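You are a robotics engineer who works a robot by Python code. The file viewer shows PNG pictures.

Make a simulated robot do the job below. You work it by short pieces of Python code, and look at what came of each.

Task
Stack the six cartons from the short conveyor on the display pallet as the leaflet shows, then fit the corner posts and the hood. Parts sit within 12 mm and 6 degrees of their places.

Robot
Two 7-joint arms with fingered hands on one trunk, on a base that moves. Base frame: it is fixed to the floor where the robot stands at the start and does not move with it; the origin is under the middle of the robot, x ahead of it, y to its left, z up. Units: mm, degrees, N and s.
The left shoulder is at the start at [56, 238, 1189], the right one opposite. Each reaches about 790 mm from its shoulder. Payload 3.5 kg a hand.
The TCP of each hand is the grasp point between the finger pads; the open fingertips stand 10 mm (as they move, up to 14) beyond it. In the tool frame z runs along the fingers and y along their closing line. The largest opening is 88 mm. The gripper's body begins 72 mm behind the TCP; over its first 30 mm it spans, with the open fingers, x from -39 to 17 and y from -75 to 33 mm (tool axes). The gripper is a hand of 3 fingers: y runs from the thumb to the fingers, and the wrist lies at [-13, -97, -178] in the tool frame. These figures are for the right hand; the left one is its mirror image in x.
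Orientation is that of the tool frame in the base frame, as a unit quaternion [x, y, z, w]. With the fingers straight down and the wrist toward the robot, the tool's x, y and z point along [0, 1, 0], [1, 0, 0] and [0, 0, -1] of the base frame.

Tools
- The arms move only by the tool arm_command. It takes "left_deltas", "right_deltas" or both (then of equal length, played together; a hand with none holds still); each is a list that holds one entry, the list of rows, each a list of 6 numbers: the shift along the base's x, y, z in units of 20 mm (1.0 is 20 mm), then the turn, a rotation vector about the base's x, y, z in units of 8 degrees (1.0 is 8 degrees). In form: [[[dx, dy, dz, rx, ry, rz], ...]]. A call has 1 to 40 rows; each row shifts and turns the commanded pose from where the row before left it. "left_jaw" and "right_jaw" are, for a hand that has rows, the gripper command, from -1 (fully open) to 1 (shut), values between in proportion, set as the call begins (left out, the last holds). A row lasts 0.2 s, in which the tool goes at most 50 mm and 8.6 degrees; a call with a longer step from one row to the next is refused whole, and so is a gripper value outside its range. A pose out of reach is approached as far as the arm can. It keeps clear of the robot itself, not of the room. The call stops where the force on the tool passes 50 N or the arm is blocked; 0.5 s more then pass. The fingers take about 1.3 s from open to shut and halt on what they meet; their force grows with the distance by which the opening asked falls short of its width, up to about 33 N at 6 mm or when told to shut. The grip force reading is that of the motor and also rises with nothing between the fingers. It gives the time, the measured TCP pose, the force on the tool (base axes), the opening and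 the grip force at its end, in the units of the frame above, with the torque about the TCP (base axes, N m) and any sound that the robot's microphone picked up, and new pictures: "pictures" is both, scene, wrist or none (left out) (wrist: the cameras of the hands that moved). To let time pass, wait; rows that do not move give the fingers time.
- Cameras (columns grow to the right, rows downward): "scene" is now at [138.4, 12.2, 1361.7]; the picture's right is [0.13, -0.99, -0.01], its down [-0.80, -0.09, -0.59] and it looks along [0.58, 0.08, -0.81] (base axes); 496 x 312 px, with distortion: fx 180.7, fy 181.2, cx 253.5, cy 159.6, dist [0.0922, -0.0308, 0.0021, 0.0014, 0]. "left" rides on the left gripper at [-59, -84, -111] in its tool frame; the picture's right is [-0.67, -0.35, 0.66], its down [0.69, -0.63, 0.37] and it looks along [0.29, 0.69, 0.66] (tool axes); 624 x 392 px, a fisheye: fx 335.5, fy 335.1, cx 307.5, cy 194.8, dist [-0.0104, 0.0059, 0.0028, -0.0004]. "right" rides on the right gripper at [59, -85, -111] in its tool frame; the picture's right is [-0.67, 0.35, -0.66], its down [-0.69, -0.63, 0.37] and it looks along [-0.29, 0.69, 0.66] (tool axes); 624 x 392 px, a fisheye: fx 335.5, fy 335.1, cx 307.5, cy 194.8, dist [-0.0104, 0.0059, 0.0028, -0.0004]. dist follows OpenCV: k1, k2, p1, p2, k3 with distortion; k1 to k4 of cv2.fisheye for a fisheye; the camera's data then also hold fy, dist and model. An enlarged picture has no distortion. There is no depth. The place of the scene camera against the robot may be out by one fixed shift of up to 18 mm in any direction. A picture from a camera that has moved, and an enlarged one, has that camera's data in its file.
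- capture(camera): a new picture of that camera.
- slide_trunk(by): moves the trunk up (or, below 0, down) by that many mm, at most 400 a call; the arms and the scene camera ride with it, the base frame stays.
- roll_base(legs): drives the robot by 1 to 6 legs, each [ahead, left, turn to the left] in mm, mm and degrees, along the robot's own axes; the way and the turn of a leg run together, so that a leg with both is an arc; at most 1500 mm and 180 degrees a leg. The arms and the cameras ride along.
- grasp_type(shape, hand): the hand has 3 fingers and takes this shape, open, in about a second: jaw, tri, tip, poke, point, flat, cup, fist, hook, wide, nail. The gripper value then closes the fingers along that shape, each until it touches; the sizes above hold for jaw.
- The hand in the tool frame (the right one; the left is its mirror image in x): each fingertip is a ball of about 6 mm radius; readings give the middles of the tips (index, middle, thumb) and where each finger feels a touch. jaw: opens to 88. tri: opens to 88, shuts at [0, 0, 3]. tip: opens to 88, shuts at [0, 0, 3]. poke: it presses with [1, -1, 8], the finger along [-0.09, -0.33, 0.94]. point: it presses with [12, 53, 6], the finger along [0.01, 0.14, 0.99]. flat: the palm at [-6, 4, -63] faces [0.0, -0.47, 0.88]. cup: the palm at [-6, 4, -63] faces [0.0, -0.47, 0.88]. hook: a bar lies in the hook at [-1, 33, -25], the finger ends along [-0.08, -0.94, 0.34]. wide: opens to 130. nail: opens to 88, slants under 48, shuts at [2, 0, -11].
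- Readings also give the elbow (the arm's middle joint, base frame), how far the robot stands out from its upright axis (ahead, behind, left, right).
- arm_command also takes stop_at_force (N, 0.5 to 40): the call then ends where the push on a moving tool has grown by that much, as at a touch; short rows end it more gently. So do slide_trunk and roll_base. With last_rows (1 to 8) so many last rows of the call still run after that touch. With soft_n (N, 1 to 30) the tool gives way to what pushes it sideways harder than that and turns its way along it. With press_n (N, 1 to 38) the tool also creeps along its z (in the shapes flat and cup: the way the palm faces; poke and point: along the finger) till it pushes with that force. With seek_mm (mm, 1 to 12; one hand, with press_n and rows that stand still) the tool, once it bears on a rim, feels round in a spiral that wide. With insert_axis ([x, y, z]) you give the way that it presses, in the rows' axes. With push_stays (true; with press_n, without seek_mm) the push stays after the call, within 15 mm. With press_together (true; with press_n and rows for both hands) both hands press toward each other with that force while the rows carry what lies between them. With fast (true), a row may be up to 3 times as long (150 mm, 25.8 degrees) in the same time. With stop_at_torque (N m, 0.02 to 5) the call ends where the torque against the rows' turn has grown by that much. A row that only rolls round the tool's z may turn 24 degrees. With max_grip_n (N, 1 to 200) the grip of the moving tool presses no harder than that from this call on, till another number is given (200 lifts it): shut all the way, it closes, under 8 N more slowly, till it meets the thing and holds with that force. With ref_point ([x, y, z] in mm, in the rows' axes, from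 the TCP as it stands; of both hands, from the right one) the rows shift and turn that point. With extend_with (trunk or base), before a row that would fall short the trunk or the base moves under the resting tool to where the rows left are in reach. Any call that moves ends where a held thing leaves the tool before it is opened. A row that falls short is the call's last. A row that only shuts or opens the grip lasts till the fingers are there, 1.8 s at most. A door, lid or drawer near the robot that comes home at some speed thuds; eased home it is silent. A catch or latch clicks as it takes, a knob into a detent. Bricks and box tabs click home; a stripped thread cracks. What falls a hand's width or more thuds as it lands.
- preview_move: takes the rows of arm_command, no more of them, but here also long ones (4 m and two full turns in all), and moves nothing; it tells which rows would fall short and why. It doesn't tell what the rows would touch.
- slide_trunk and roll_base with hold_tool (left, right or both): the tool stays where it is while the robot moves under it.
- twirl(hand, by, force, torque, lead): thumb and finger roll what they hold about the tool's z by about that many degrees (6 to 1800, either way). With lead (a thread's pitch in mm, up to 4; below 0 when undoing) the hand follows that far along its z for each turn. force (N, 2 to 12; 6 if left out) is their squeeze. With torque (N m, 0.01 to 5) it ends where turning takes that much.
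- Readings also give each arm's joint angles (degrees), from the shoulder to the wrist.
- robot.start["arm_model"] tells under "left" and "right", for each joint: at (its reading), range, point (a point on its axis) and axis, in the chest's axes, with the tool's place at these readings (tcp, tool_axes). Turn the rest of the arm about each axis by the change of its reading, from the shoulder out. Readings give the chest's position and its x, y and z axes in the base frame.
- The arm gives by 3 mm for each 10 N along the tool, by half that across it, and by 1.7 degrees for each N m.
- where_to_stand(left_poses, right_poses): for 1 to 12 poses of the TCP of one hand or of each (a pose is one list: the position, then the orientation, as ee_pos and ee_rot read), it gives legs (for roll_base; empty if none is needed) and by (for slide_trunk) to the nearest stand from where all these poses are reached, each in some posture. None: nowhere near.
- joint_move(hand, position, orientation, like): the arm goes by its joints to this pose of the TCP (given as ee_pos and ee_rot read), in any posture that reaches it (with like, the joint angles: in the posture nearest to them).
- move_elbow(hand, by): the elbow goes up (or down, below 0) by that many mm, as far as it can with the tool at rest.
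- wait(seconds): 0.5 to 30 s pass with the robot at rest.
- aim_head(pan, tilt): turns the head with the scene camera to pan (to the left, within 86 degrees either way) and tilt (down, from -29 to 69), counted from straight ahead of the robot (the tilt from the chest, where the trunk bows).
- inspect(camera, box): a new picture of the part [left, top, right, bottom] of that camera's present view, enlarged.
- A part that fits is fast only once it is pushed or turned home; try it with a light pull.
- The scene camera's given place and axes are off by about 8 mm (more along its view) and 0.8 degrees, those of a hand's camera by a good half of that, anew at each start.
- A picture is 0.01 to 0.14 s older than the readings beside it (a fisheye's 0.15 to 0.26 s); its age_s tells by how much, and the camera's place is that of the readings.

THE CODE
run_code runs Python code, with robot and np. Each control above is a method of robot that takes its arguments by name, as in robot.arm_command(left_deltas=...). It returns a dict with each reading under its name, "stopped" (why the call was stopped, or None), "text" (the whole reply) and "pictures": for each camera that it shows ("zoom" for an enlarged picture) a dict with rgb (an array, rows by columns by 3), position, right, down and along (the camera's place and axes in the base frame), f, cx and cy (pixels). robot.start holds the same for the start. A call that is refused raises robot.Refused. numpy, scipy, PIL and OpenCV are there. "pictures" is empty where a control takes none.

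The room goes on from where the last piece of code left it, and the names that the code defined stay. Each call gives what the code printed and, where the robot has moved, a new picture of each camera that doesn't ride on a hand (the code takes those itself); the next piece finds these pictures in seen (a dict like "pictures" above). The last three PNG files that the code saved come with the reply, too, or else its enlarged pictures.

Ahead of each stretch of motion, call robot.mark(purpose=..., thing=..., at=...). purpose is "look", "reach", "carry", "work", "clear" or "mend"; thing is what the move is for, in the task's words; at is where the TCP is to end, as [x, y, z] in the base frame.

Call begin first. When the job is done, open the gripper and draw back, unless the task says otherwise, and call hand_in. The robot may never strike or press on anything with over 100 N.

Request:
begin()

```text
The code runs in /workdir/runs/start0.
time_s: 0.0
left_ee_pos: [543.8, 191.4, 1039.6]
left_ee_rot: [0.708, 0.707, 0.0, -0.001]
left_ft_force: [-0.6, -0.1, -0.8]
left_ft_torque: [-0.03, 0.02, -0.01]
left_opening: 87.6
left_grip_force: 0.0
left_shape: jaw
left_fingertips: [[-5.7, 49.0, 1.8], [8.9, 50.5, 2.5], [-0.9, -49.5, 0.6]]
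left_joint angles: [51.1, -3.1, 14.4, 108.5, 50.9, -148.6, 56.7]
left_elbow: [274.8, 195.4, 986.8]
right_ee_pos: [413.0, -218.4, 940.7]
right_ee_rot: [0.708, 0.707, -0.001, 0.0]
right_ft_force: [0.1, 0.5, 0.7]
right_ft_torque: [0.0, -0.01, 0.01]
right_opening: 87.3
right_grip_force: 0.0
right_shape: jaw
right_fingertips: [[4.4, 49.4, 2.2], [-9.0, 49.2, 2.9], [0.4, -50.3, 1.0]]
right_joint angles: [19.2, -7.9, 7.5, 135.8, 47.8, -141.9, 47.4]
right_elbow: [135.2, -193.5, 897.8]
trunk travel left (down, up): [-262.0, 193.0]
robot x, y, heading: [-3.1, 2.1, 0.1]
stands out: [607.0, 230.0, 309.0, 305.0]
chest position: [3.4, 0.1, 1185.3]
chest axes: [[0.9948, 0.0, -0.1018], [0.0, 1.0, 0.0001], [0.1018, -0.0001, 0.9948]]
head pan, tilt: [7.2, 48.2]
at 0 s; pictures: scene
```

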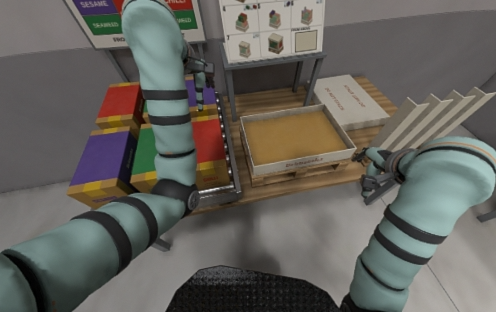

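```python
print(robot.start.keys())
for k,v in robot.start.items():
    if k not in ('pictures','text'): print(k, v)
p=robot.start['pictures']['scene']
print({k:v for k,v in p.items() if k!='rgb'})
r=robot.inspect(camera='scene',box=[200,0,350,95])
print({k:v for k,v in r['pictures']['zoom'].items() if k!='rgb'}, r['pictures']['zoom']['rgb'].shape)
r=robot.inspect(camera='scene',box=[50,0,220,105])
r=robot.inspect(camera='scene',box=[220,60,496,230])
```

```text
dict_keys(['stopped', 'text', 'time_s', 'left_ee_pos', 'left_ee_rot', 'left_ft_force', 'left_ft_torque', 'left_opening', 'left_grip_force', 'left_shape', 'left_fingertips', 'left_joint angles', 'left_elbow', 'right_ee_pos', 'right_ee_rot', 'right_ft_force', 'right_ft_torque', 'right_opening', 'right_grip_force', 'right_shape', 'right_fingertips', 'right_joint angles', 'right_elbow', 'trunk travel left (down, up)', 'robot x, y, heading', 'stands out', 'chest position', 'chest axes', 'head pan, tilt', 'pictures', 'arm_model'])
stopped None
time_s 0.0
left_ee_pos [543.8, 191.4, 1039.6]
left_ee_rot [0.708, 0.707, 0.0, -0.001]
left_ft_force [-0.6, -0.1, -0.8]
left_ft_torque [-0.03, 0.02, -0.01]
left_opening 87.6
left_grip_force 0.0
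left_shape jaw
left_fingertips [[-5.7, 49.0, 1.8], [8.9, 50.5, 2.5], [-0.9, -49.5, 0.6]]
left_joint angles [51.1, -3.1, 14.4, 108.5, 50.9, -148.6, 56.7]
left_elbow [274.8, 195.4, 986.8]
right_ee_pos [413.0, -218.4, 940.7]
right_ee_rot [0.708, 0.707, -0.001, 0.0]
right_ft_force [0.1, 0.5, 0.7]
right_ft_torque [0.0, -0.01, 0.01]
right_opening 87.3
right_grip_force 0.0
right_shape jaw
right_fingertips [[4.4, 49.4, 2.2], [-9.0, 49.2, 2.9], [0.4, -50.3, 1.0]]
right_joint angles [19.2, -7.9, 7.5, 135.8, 47.8, -141.9, 47.4]
right_elbow [135.2, -193.5, 897.8]
trunk travel left (down, up) [-262.0, 193.0]
robot x, y, heading [-3.1, 2.1, 0.1]
stands out [607.0, 230.0, 309.0, 305.0]
chest position [3.4, 0.1, 1185.3]
chest axes [[0.9948, 0.0, -0.1018], [0.0, 1.0, 0.0001], [0.1018, -0.0001, 0.9948]]
head pan, tilt [7.2, 48.2]
arm_model {'left': {'at': [51.08, -3.06, 14.36, 108.47, 50.85, -148.63, 56.69], 'range': [[-66.0, 170.0], [-23.0, 147.0], [-147.0, 147.0], [2.0, 144.0], [-164.0, 164.0], [-164.0, 164.0], [-172.0, 172.0]], 'point': [[36.9, 173.1, 1.0], [52.4, 238.3, 8.1], [118.5, 224.1, -51.9], [292.1, 191.6, -170.4], [355.6, 193.3, -98.4], [434.7, 205.8, 78.7], [472.1, 205.8, 38.4]], 'axis': [[0.0007, -0.9554, -0.2955], [0.6263, -0.2299, 0.7449], [-0.7316, 0.1565, 0.6635], [-0.1054, -0.9876, 0.1167], [-0.407, -0.0642, -0.9112], [-0.8705, -0.4756, -0.1266], [-0.6811, 0.0, 0.7322]], 'slides': [False, False, False, False, False, False, False], 'tcp': [549.4, 193.1, -88.2], 'tool_axes': [[-0.0001, 1.0, -0.0001], [0.9947, 0.0002, 0.1032], [0.1032, -0.0001, -0.9947]]}, 'right': {'at': [19.19, -7.92, 7.48, 135.78, 47.81, -141.92, 47.36], 'range': [[-66.0, 170.0], [-23.0, 147.0], [-147.0, 147.0], [2.0, 144.0], [-164.0, 164.0], [-164.0, 164.0], [-172.0, 172.0]], 'point': [[36.9, -172.9, 1.0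], [43.4, -240.0, 2.1], [70.5, -226.2, -83.0], [161.3, -195.0, -272.9], [228.3, -204.6, -204.9], [315.8, -230.2, -33.2], [353.3, -230.2, -73.5]], 'axis': [[-0.0008, -0.9553, 0.2956], [-0.9437, -0.0971, -0.3164], [0.3, 0.1526, -0.9417], [0.0157, -0.9878, -0.1551], [0.4503, -0.1315, 0.8832], [0.8071, -0.5866, 0.0675], [0.681, 0.0, -0.7323]], 'slides': [False, False, False, False, False, False, False], 'tcp': [430.5, -217.5, -200.1], 'tool_axes': [[0.0, 1.0, 0.0], [0.9947, 0.0, 0.1032], [0.1032, 0.0, -0.9947]]}}
{'position': array([ 138.4,   12.2, 1361.7]), 'right': array([ 0.1253, -0.992 , -0.0129]), 'down': array([-0.8038, -0.0939, -0.5875]), 'along': array([ 0.5816,  0.0839, -0.8091]), 'f': 180.7, 'cx': 253.5, 'cy': 159.6, 'fy': 181.2, 'dist': array([ 0.0922, -0.0308,  0.0021,  0.0014,  0.    ]), 'model': 'radial', 'age_s': 0.02}
{'position': array([ 138.4,   12.2, 1361.7]), 'right': array([ 0.1253, -0.992 , -0.0129]), 'down': array([-0.8038, -0.0939, -0.5875]), 'along': array([ 0.5816,  0.0839, -0.8091]), 'f': 612.6, 'cx': 178.7, 'cy': 520.0, 'age_s': 0.02} (312, 496, 3)
at 0 s; pictures: 002_zoom.png, 003_zoom.png, 004_zoom.png
```

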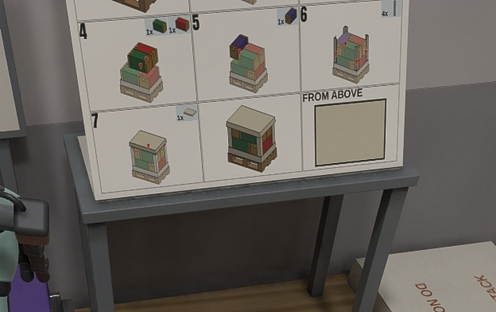

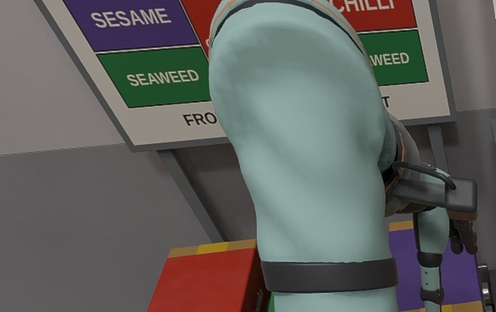

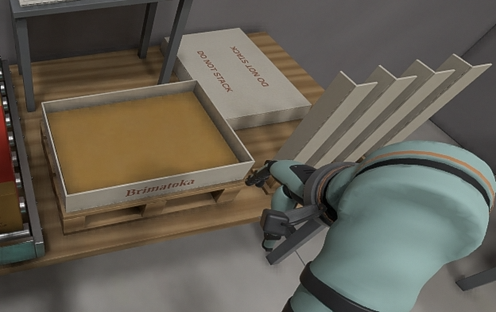

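```python
robot.mark(purpose='look',thing='leaflet',at=[413,-218,941])
r=robot.aim_head(pan=0,tilt=15)
print(r['text'])
from PIL import Image
Image.fromarray(r['pictures']['scene']['rgb']).resize((992,624),Image.LANCZOS).save('a.png')
for c in ('left','right'):
    p=robot.capture(camera=c)['pictures'][c]
    Image.fromarray(p['rgb']).save(c+'.png')
    print({k:v for k,v in p.items() if k!='rgb'})
```

```text
time_s: 1.4
left_ee_pos: [544.1, 191.2, 1039.9]
left_ee_rot: [0.708, 0.707, 0.0, -0.001]
left_ft_force: [0.0, -0.2, 0.4]
left_ft_torque: [-0.01, 0.0, 0.02]
left_opening: 87.6
left_grip_force: 0.1
left_shape: jaw
left_fingertips: [[-5.7, 49.0, 1.8], [8.9, 50.5, 2.5], [-0.9, -49.5, 0.6]]
left_joint angles: [51.2, -3.1, 14.4, 108.4, 50.9, -148.7, 56.7]
left_elbow: [277.3, 191.1, 986.4]
right_ee_pos: [413.0, -218.7, 940.6]
right_ee_rot: [0.708, 0.707, -0.001, 0.0]
right_ft_force: [0.3, 0.0, -1.0]
right_ft_torque: [-0.01, 0.0, -0.02]
right_opening: 87.3
right_grip_force: 0.1
right_shape: jaw
right_fingertips: [[4.4, 49.4, 2.2], [-9.0, 49.2, 2.9], [0.4, -50.3, 1.0]]
right_joint angles: [19.2, -8.0, 7.6, 135.7, 47.9, -142.0, 47.3]
right_elbow: [135.2, -193.5, 897.8]
trunk travel left (down, up): [-262.0, 193.0]
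robot x, y, heading: [-3.1, 2.1, 0.1]
stands out: [607.0, 230.0, 310.0, 305.0]
chest position: [3.4, 0.1, 1185.3]
chest axes: [[0.9948, 0.0, -0.1018], [0.0, 1.0, 0.0001], [0.1018, -0.0001, 0.9948]]
head pan, tilt: [0.1, 15.1]
{'position': array([ 458.1,  134. , 1151.9]), 'right': array([-0.3493, -0.6699, -0.6552]), 'down': array([-0.6307,  0.6852, -0.3643]), 'along': array([ 0.693 ,  0.286 , -0.6619]), 'f': 335.5, 'cx': 307.5, 'cy': 194.8, 'fy': 335.1, 'dist': array([-0.0104,  0.0059,  0.0028, -0.0004]), 'model': 'fisheye', 'age_s': 0.221}
{'position': array([ 331.1, -159.1, 1051.5]), 'right': array([ 0.3495, -0.6703,  0.6546]), 'down': array([-0.63  , -0.6853, -0.3653]), 'along': array([ 0.6935, -0.2847, -0.6618]), 'f': 335.5, 'cx': 307.5, 'cy': 194.8, 'fy': 335.1, 'dist': array([-0.0104,  0.0059,  0.0028, -0.0004]), 'model': 'fisheye', 'age_s': 0.191}
at 1 s; pictures: scene, a.png, left.png, right.png
```

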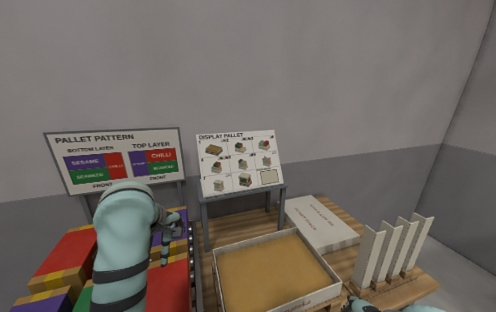

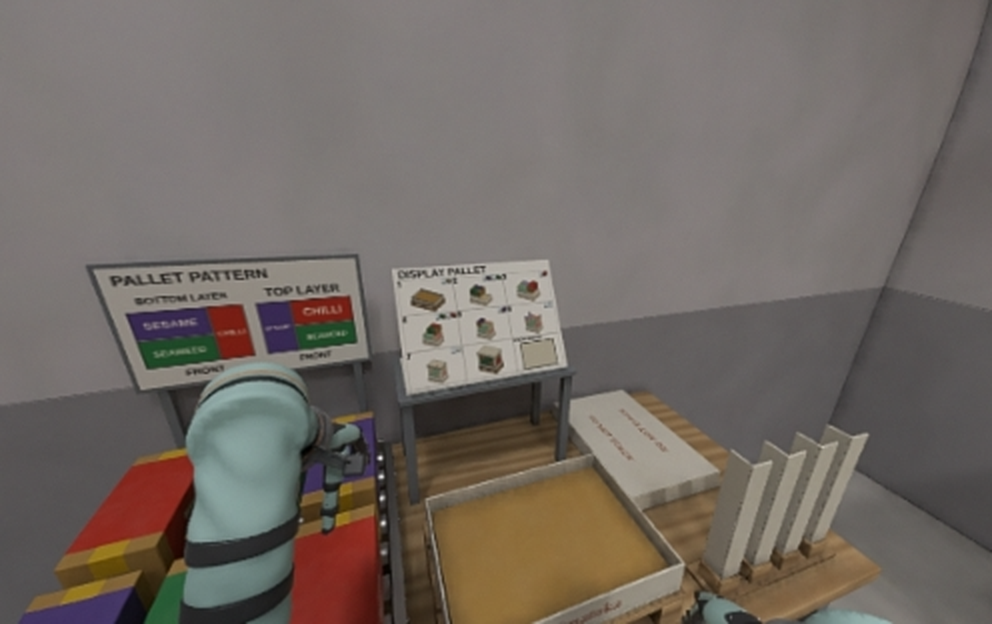

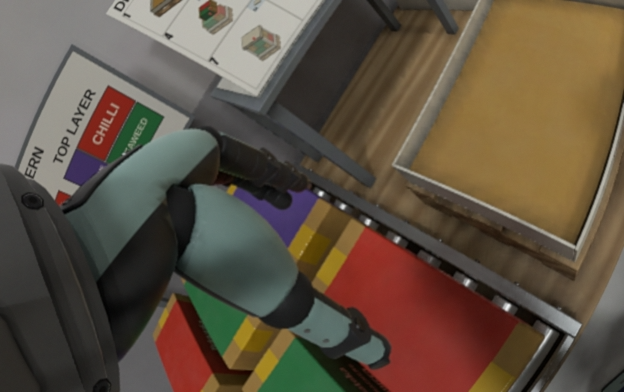

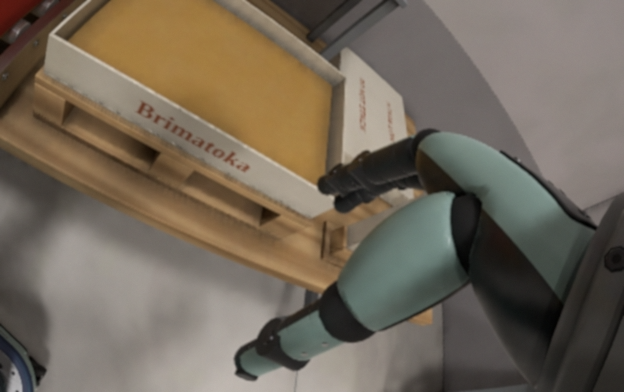

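```python
def zoom(box,name=None,cam='scene',scale=2):
    p=robot.inspect(camera=cam,box=list(box))['pictures']['zoom']
    if name:
        im=Image.fromarray(p['rgb']); im=im.resize((im.width*scale,im.height*scale),Image.LANCZOS); im.save(name)
    return p
S1=robot.capture(camera='scene')['pictures']['scene']
z1=zoom([40,120,190,200],'z1.png')
z2=zoom([192,126,290,200],'z2.png')
z3=zoom([195,134,280,162],'z3.png')
```

```text
at 1 s; pictures: z1.png, z2.png, z3.png
```

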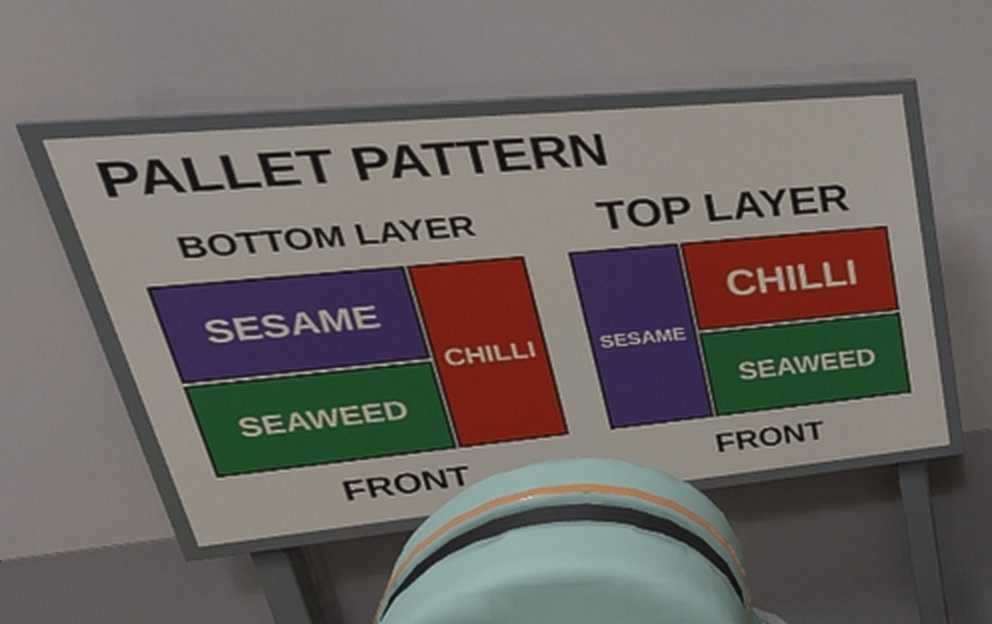

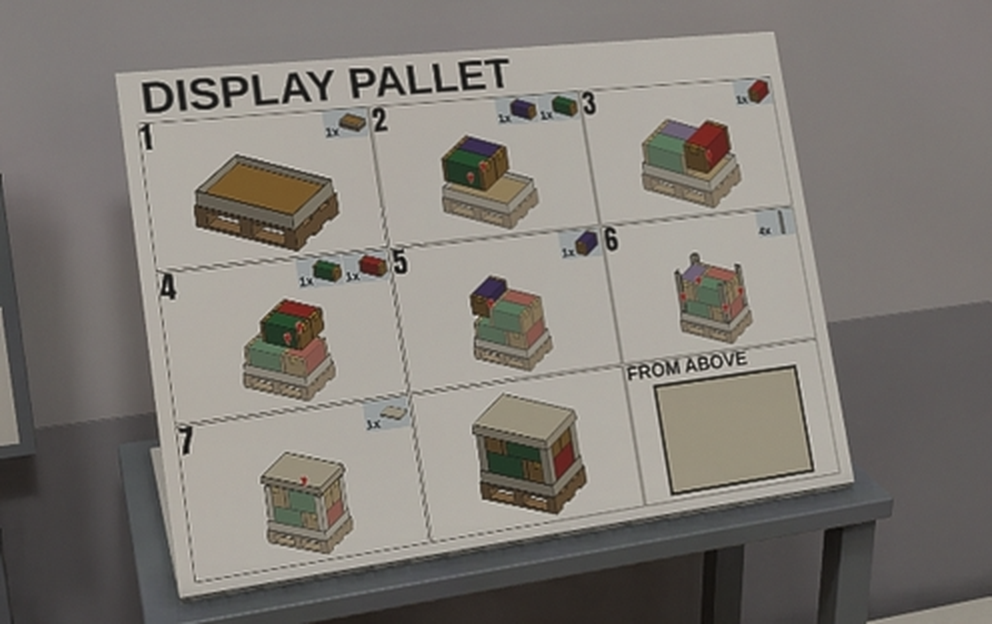

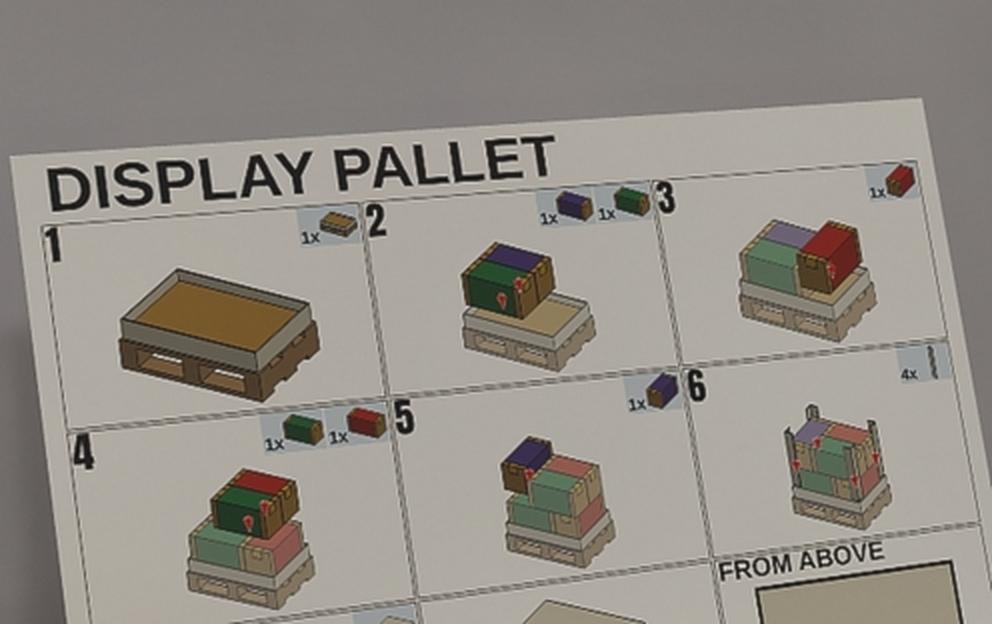

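```python
z=zoom([225,137,280,170],'z1.png')
z=zoom([200,165,262,200],'z2.png')
z=zoom([270,180,450,312],'z3.png')
```

```text
at 1 s; pictures: z1.png, z2.png, z3.png
```

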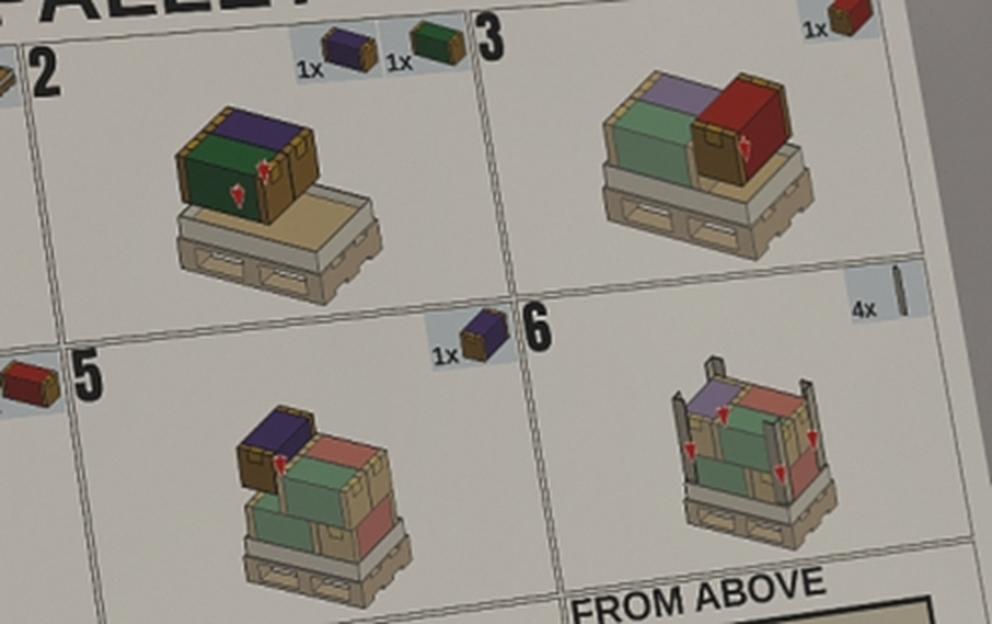

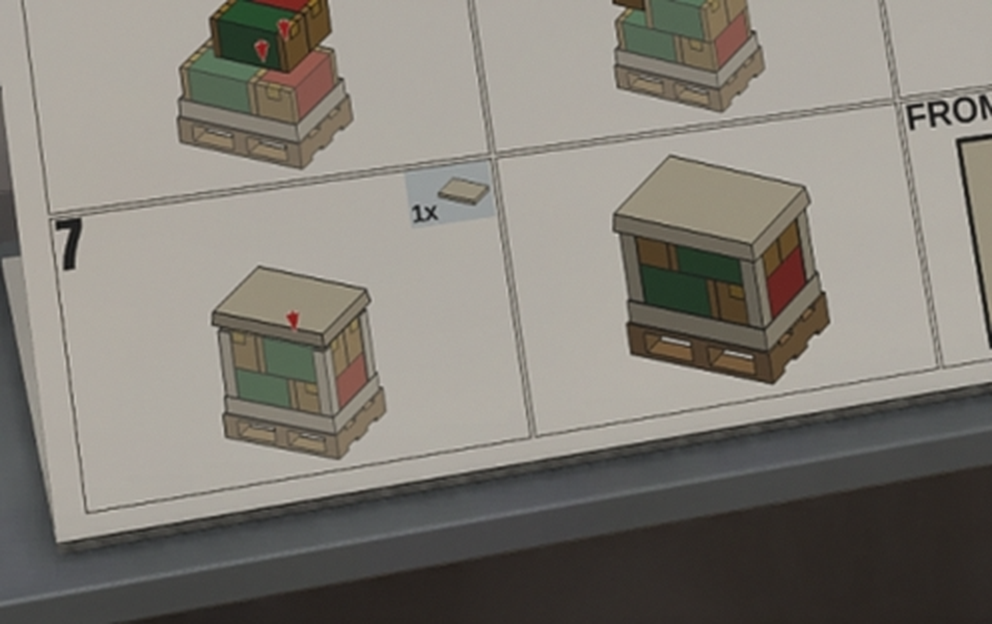

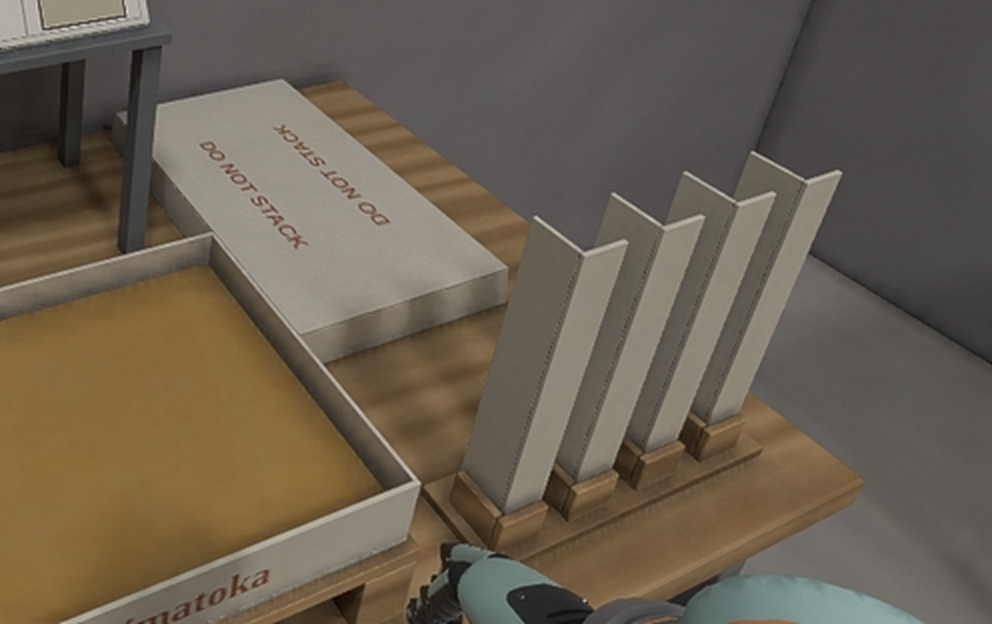

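```python
import cv2, os, json
from PIL import ImageDraw
from scipy.spatial.transform import Rotation as Rot
from scipy.optimize import least_squares
print(os.listdir('.'))
print(Image.open('004_zoom.png').info)
def Kof(p): return np.array([[p['f'],0,p['cx']],[0,p.get('fy',p['f']),p['cy']],[0,0,1.]])
def Rof(p): return np.array([p['right'],p['down'],p['along']],float)
def ray(p,u,v):
    pt=np.array([[[u,v]]],float); m=p.get('model')
    if m=='fisheye': n=cv2.fisheye.undistortPoints(pt,Kof(p),np.array(p['dist'],float))[0,0]
    elif m=='radial': n=cv2.undistortPointsIter(pt,Kof(p),np.array(p['dist'],float),None,None,(3,100,1e-10))[0,0]
    else: n=np.array([(u-p['cx'])/p['f'],(v-p['cy'])/p.get('fy',p['f'])])
    d=Rof(p).T@np.array([n[0],n[1],1.]); return np.array(p['position'],float),d/np.linalg.norm(d)
def proj(p,P):
    P=np.atleast_2d(np.array(P,float)); c=(P-p['position'])@Rof(p).T; m=p.get('model')
    if m=='fisheye':
        r=np.hypot(c[:,0],c[:,1]); th=np.arctan2(r,c[:,2]); k=p['dist']
        td=th*(1+k[0]*th**2+k[1]*th**4+k[2]*th**6+k[3]*th**8)
        return np.c_[p['cx']+p['f']*td*c[:,0]/r,p['cy']+p['fy']*td*c[:,1]/r]
    if m=='radial': return cv2.projectPoints(c,np.zeros(3),np.zeros(3),Kof(p),np.array(p['dist'],float))[0][:,0]
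    return np.c_[p['cx']+p['f']*c[:,0]/c[:,2],p['cy']+p.get('fy',p['f'])*c[:,1]/c[:,2]]
def onz(p,u,v,z):
    o,d=ray(p,u,v); return o+d*(z-o[2])/d[2]
def tri(*obs):
    A=np.zeros((3,3));b=np.zeros(3);rs=[]
    for p,u,v in obs:
        o,d=ray(p,u,v);M=np.eye(3)-np.outer(d,d);A+=M;b+=M@o;rs.append((M,o))
    X=np.linalg.solve(A,b); return X.round(1),[round(float(np.linalg.norm(M@(X-o))),1) for M,o in rs]
def scaled(p,s):
    q=dict(p); im=Image.fromarray(p['rgb']); q['rgb']=np.array(im.resize((int(im.width*s),int(im.height*s)),Image.LANCZOS))
    q['f']=p['f']*s; q['fy']=p.get('fy',p['f'])*s; q['cx']=(p['cx']+.5)*s-.5; q['cy']=(p['cy']+.5)*s-.5
    return q
def show(p,name,pts=None,lines=None):
    im=Image.fromarray(p['rgb']).copy(); d=ImageDraw.Draw(im)
    if lines is not None:
        for a,b in lines:
            P=np.linspace(np.array(a,float),np.array(b,float),20); uv=proj(p,P)
            d.line([tuple(x) for x in uv],fill=(0,255,255),width=1)
    if pts is not None:
        for u,v in proj(p,pts): d.ellipse([u-3,v-3,u+3,v+3],outline=(255,0,255))
    im.save(name)
def Z(cam,box,name=None,s=2):
    p=scaled(robot.inspect(camera=cam,box=[int(b) for b in box])['pictures']['zoom'],s)
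    if name: show(p,name)
    return p
np.set_printoptions(suppress=True,precision=1,linewidth=160)
A1=Z('scene',[195,212,355,312],'z1.png')
A2=Z('left',[370,0,624,300],'z2.png')
A3=Z('right',[20,0,420,250],'z3.png')
for a in (A1,A2,A3): print(a['rgb'].shape,a['position'],a['along'])
```

```text
['now.json', '.link', '.new', 'a.png', '.mark', '.shown', 'z3.png', 'z1.png', 'printed.txt', 'left.png', 'pics', 'z2.png', 'right.png']
Traceback (most recent call last):
  File "code5", line 7, in <module>
    print(Image.open('004_zoom.png').info)
          ~~~~~~~~~~^^^^^^^^^^^^^^^^
FileNotFoundError: [Errno 2] No such file or directory: '004_zoom.png'
at 1 s; pictures: none, as the robot has not moved
```

```python
def Kof(p): return np.array([[p['f'],0,p['cx']],[0,p.get('fy',p['f']),p['cy']],[0,0,1.]])
def Rof(p): return np.array([p['right'],p['down'],p['along']],float)
def ray(p,u,v):
    pt=np.array([[[u,v]]],float); m=p.get('model')
    if m=='fisheye': n=cv2.fisheye.undistortPoints(pt,Kof(p),np.array(p['dist'],float))[0,0]
    elif m=='radial': n=cv2.undistortPointsIter(pt,Kof(p),np.array(p['dist'],float),None,None,(3,100,1e-10))[0,0]
    else: n=np.array([(u-p['cx'])/p['f'],(v-p['cy'])/p.get('fy',p['f'])])
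    d=Rof(p).T@np.array([n[0],n[1],1.]); return np.array(p['position'],float),d/np.linalg.norm(d)
def proj(p,P):
    P=np.atleast_2d(np.array(P,float)); c=(P-p['position'])@Rof(p).T; m=p.get('model')
    if m=='fisheye':
        r=np.hypot(c[:,0],c[:,1]); th=np.arctan2(r,c[:,2]); k=p['dist']
        td=th*(1+k[0]*th**2+k[1]*th**4+k[2]*th**6+k[3]*th**8)
        return np.c_[p['cx']+p['f']*td*c[:,0]/r,p['cy']+p['fy']*td*c[:,1]/r]
    if m=='radial': return cv2.projectPoints(c,np.zeros(3),np.zeros(3),Kof(p),np.array(p['dist'],float))[0][:,0]
    return np.c_[p['cx']+p['f']*c[:,0]/c[:,2],p['cy']+p.get('fy',p['f'])*c[:,1]/c[:,2]]
def onz(p,u,v,z):
    o,d=ray(p,u,v); return o+d*(z-o[2])/d[2]
def tri(*obs):
    A=np.zeros((3,3));b=np.zeros(3);rs=[]
    for p,u,v in obs:
        o,d=ray(p,u,v);M=np.eye(3)-np.outer(d,d);A+=M;b+=M@o;rs.append((M,o))
    X=np.linalg.solve(A,b); return X.round(1),[round(float(np.linalg.norm(M@(X-o))),1) for M,o in rs]
def scaled(p,s):
    q=dict(p); im=Image.fromarray(p['rgb']); q['rgb']=np.array(im.resize((int(im.width*s),int(im.height*s)),Image.LANCZOS))
    q['f']=p['f']*s; q['fy']=p.get('fy',p['f'])*s; q['cx']=(p['cx']+.5)*s-.5; q['cy']=(p['cy']+.5)*s-.5
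    return q
def show(p,name,pts=None,lines=None):
    im=Image.fromarray(p['rgb']).copy(); d=ImageDraw.Draw(im)
    if lines is not None:
        for a,b in lines:
            P=np.linspace(np.array(a,float),np.array(b,float),20); uv=proj(p,P)
            d.line([tuple(x) for x in uv],fill=(0,255,255),width=1)
    if pts is not None:
        for u,v in proj(p,pts): d.ellipse([u-3,v-3,u+3,v+3],outline=(255,0,255))
    im.save(name)
def Z(cam,box,name=None,s=2):
    p=scaled(robot.inspect(camera=cam,box=[int(b) for b in box])['pictures']['zoom'],s)
    if name: show(p,name)
    return p
np.set_printoptions(suppress=True,precision=1,linewidth=160)
A1=Z('scene',[195,212,355,312],'z1.png')
A2=Z('left',[370,0,624,300],'z2.png')
A3=Z('right',[20,0,420,250],'z3.png')
for a in (A1,A2,A3): print(a['rgb'].shape,a['position'],a['along'])
```

```text
(624, 992, 3) [ 169.     0.  1423.9] [ 0.9  0.  -0.4]
(1248, 1248, 3) [ 458.1  134.  1151.9] [ 0.7  0.3 -0.7]
(1248, 1248, 3) [ 331.1 -159.1 1051.5] [ 0.7 -0.3 -0.7]
at 1 s; pictures: z1.png, z2.png, z3.png
```

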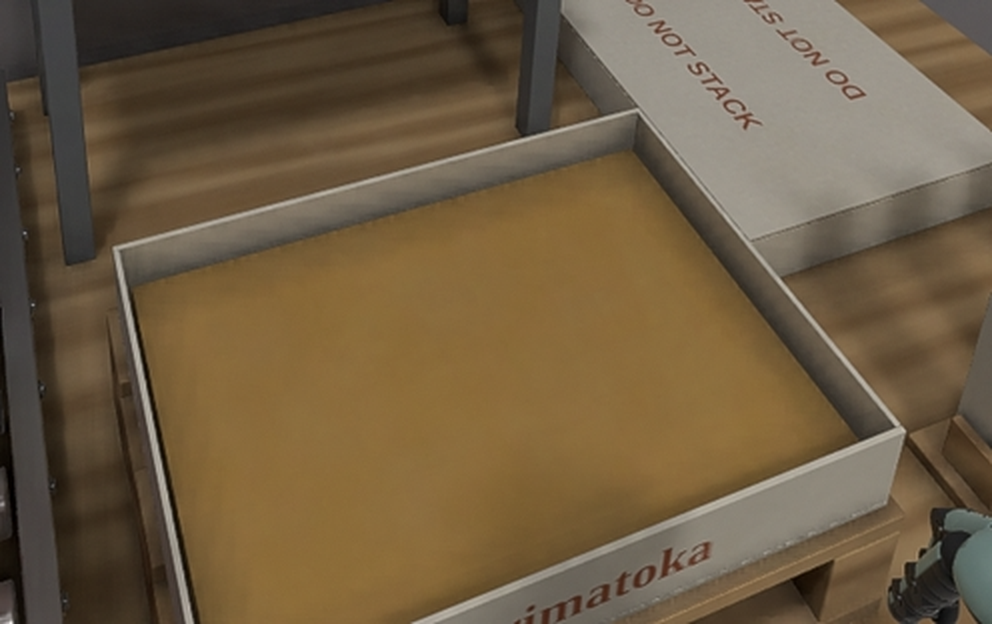

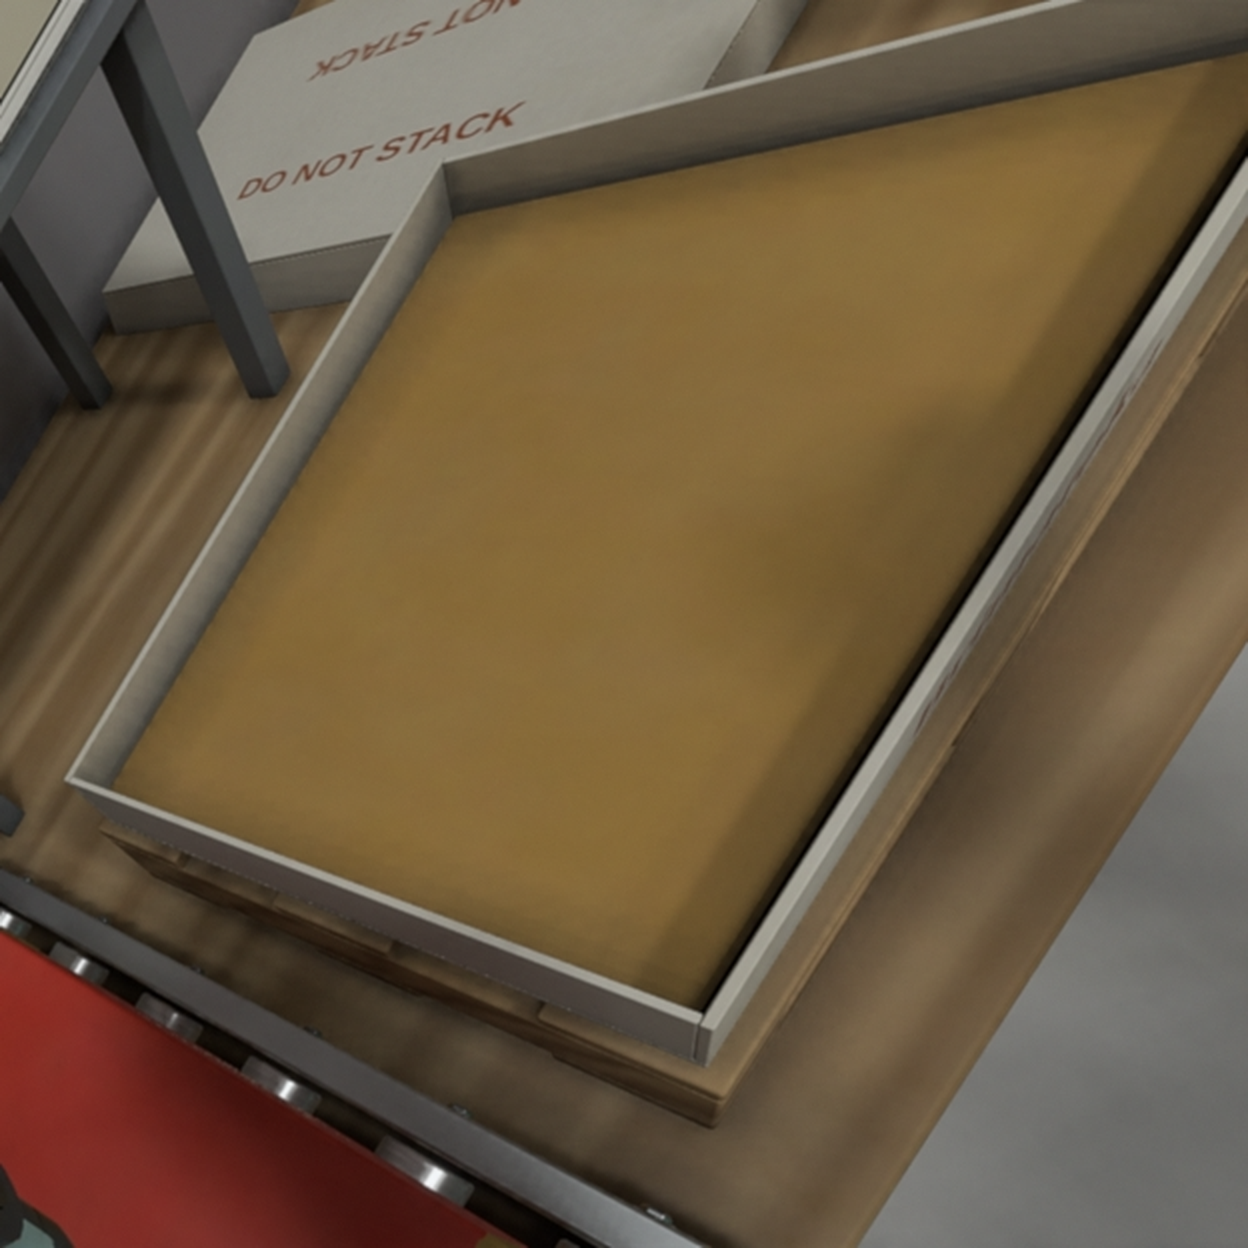

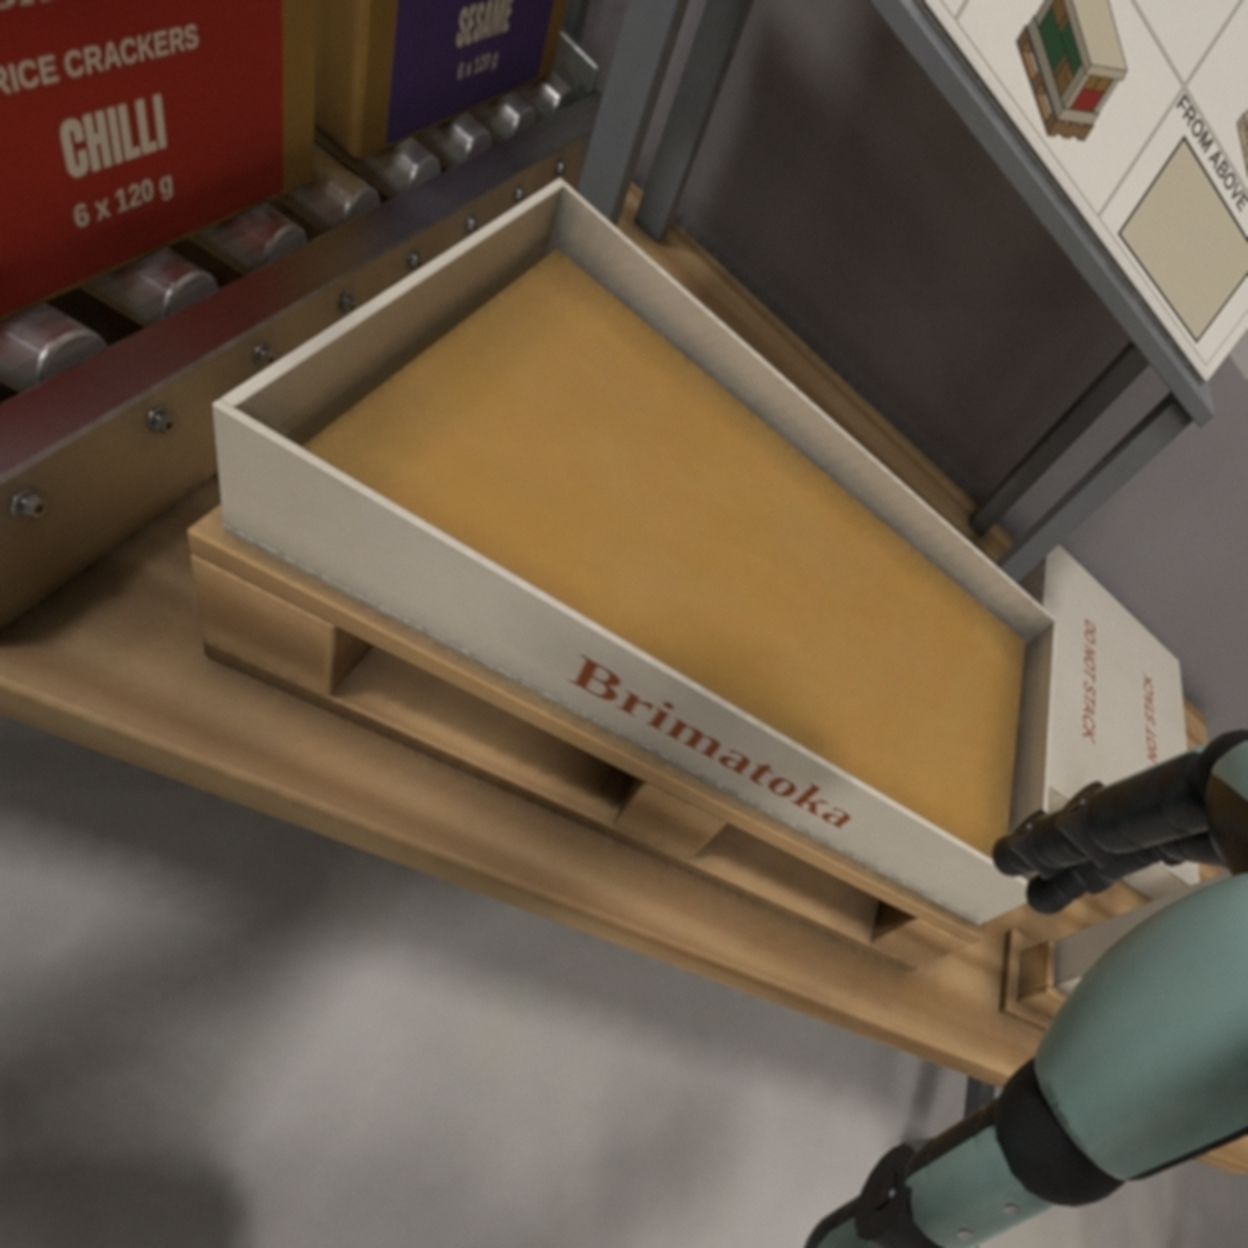

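```python
np.set_printoptions(suppress=True,precision=2,linewidth=160)
print('BL',tri((A1,113,246),(A2,67,779),(A3,560,178)), tri((A2,67,779),(A3,560,178)))
print('BR',tri((A1,639,109),(A2,441,162),(A3,1054,622)), tri((A2,441,162),(A3,1054,622)))
print('FL',tri((A2,716,1030),(A3,214,404)))
print('FLbot',tri((A2,709,1064),(A3,224,530)))
print('pallet FL top',tri((A2,722,1100),(A3,189,530)))
print('pallet FL bot',tri((A2,715,1127),(A3,206,655)))
print('floor BR',tri((A1,633,150),(A2,453,217),(A3,1026,642)))
print('floor BL',tri((A1,133,288),(A2,115,783),(A3,556,250)))
A4=Z('left',[130,160,600,392],'z1.png')
A5=Z('right',[0,0,200,120],'z2.png')
A6=Z('scene',[0,190,220,312],'z3.png')
```

```text
BL (array([771.8, 164. , 780.3]), [12.3, 8.9, 6.2]) (array([765.6, 155.2, 783.3]), [3.3, 3.3])
BR (array([ 908.4, -222.5,  779.3]), [6.3, 5.6, 5.6]) (array([ 907.2, -225.4,  778. ]), [4.6, 4.6])
FL (array([507.8,  61.8, 779.1]), [2.0, 2.0])
FLbot (array([507.8,  61.2, 716.8]), [1.4, 1.4])
pallet FL top (array([498.5,  67.2, 713.6]), [2.8, 2.8])
pallet FL bot (array([498.5,  65.4, 629.3]), [1.9, 1.9])
floor BR (array([ 899.8, -218.3,  749.6]), [5.5, 4.5, 7.4])
floor BL (array([763. , 148.8, 753.4]), [13.6, 9.0, 5.5])
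at 1 s; pictures: z1.png, z2.png, z3.png
```

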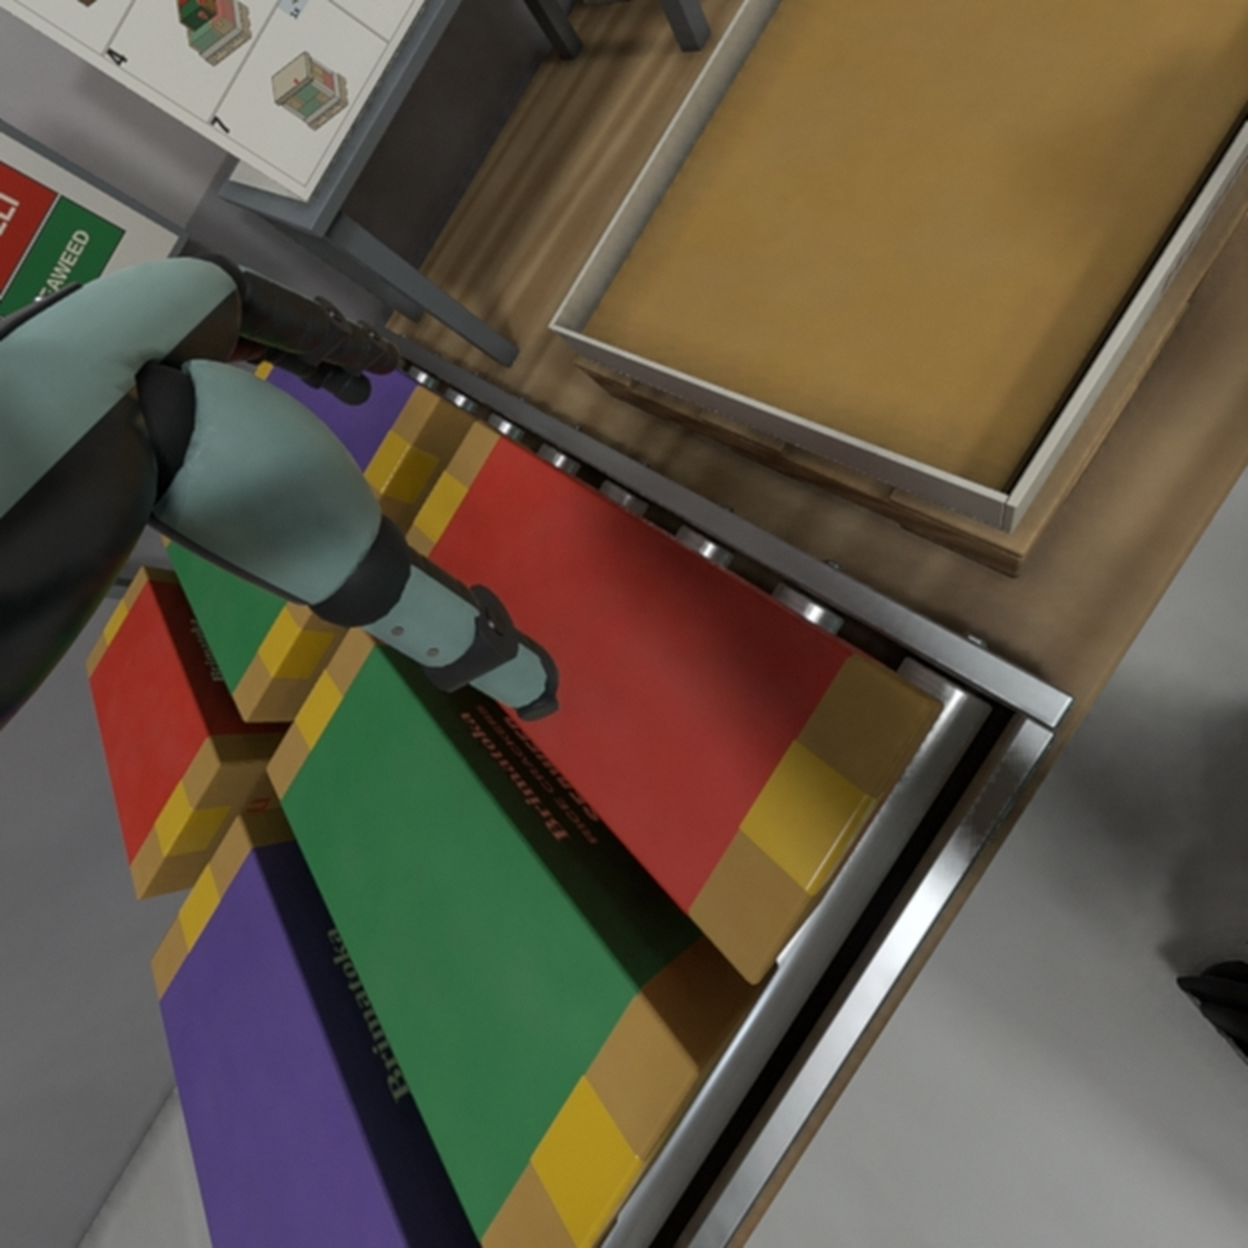

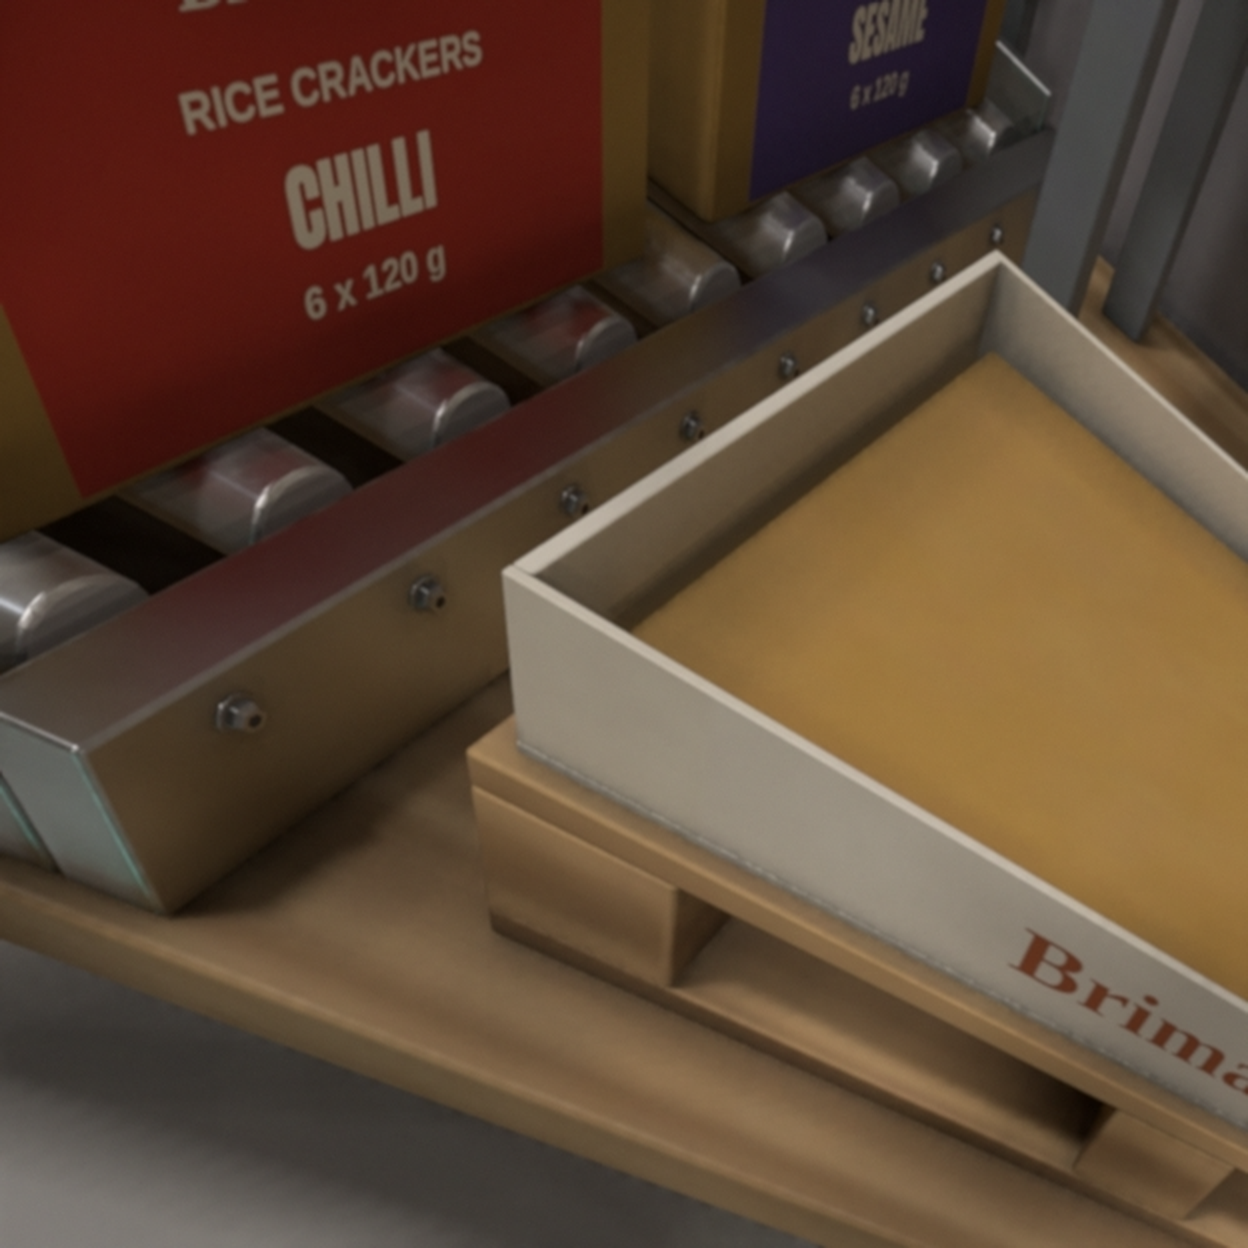

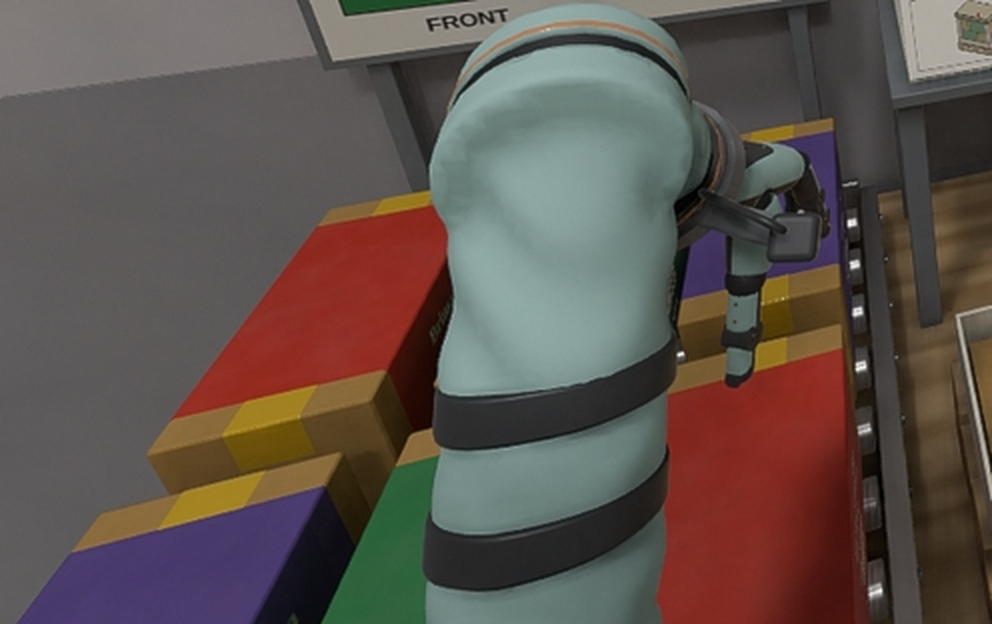

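```python
for n,o in dict(red1_BR=((A4,478,420),(A6,842,324)),pur2_FR=((A4,420,385),(A6,838,265)),pur1_BL=((A4,152,965),(A6,103,514)),pur1_BR=((A4,240,815),(A6,342,452)),
  red2_FL=((A4,140,897),(A6,148,455)),red2_FR=((A4,213,735),(A6,385,370)),red2_BL=((A4,86,665),(A6,328,209)),gr1_BL=((A4,267,768),(A6,411,433))).items():
    print(n,tri(*o))
for z in (900,910,920):
    a,b,c=[onz(A4,u,v,z) for u,v in ((942,703),(755,985),(478,420))]
    print(z,a,b,c,np.linalg.norm(a-b),np.linalg.norm(a-c))
A7=Z('scene',[270,180,450,312],'z1.png')
A8=Z('right',[280,0,480,340],'z2.png')
S0=scaled(robot.start['pictures']['scene'],3); show(S0,'z3.png')
```

```text
red1_BR (array([598.1, 196. , 965.1]), [5.6, 5.6])
pur2_FR (array([ 503.8,  153.3, 1103.3]), [1.5, 1.5])
pur1_BL (array([559. , 716.8, 813.8]), [10.7, 10.7])
pur1_BR (array([612.7, 601.2, 802.5]), [10.7, 10.7])
red2_FL (array([611.7, 750.2, 800.8]), [9.6, 9.6])
red2_FR (array([696.5, 645.8, 785.8]), [11.6, 11.6])
red2_BL (array([905.3, 890.4, 779.9]), [9.3, 9.3])
gr1_BL (array([629.5, 562.6, 800.8]), [10.9, 10.9])
900 [461.22 141.19 900.  ] [427.6 236.7 900. ] [652.89 212.48 900.  ] 101.25100708197908 204.4992677824917
910 [461.09 140.9  910.  ] [428.81 232.62 910.  ] [645.15 209.36 910.  ] 97.23151493898668 196.38099593721608
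920 [460.97 140.62 920.  ] [430.02 228.54 920.  ] [637.42 206.25 920.  ] 93.21202279599424 188.26272409194056
at 1 s; pictures: z1.png, z2.png, z3.png
```

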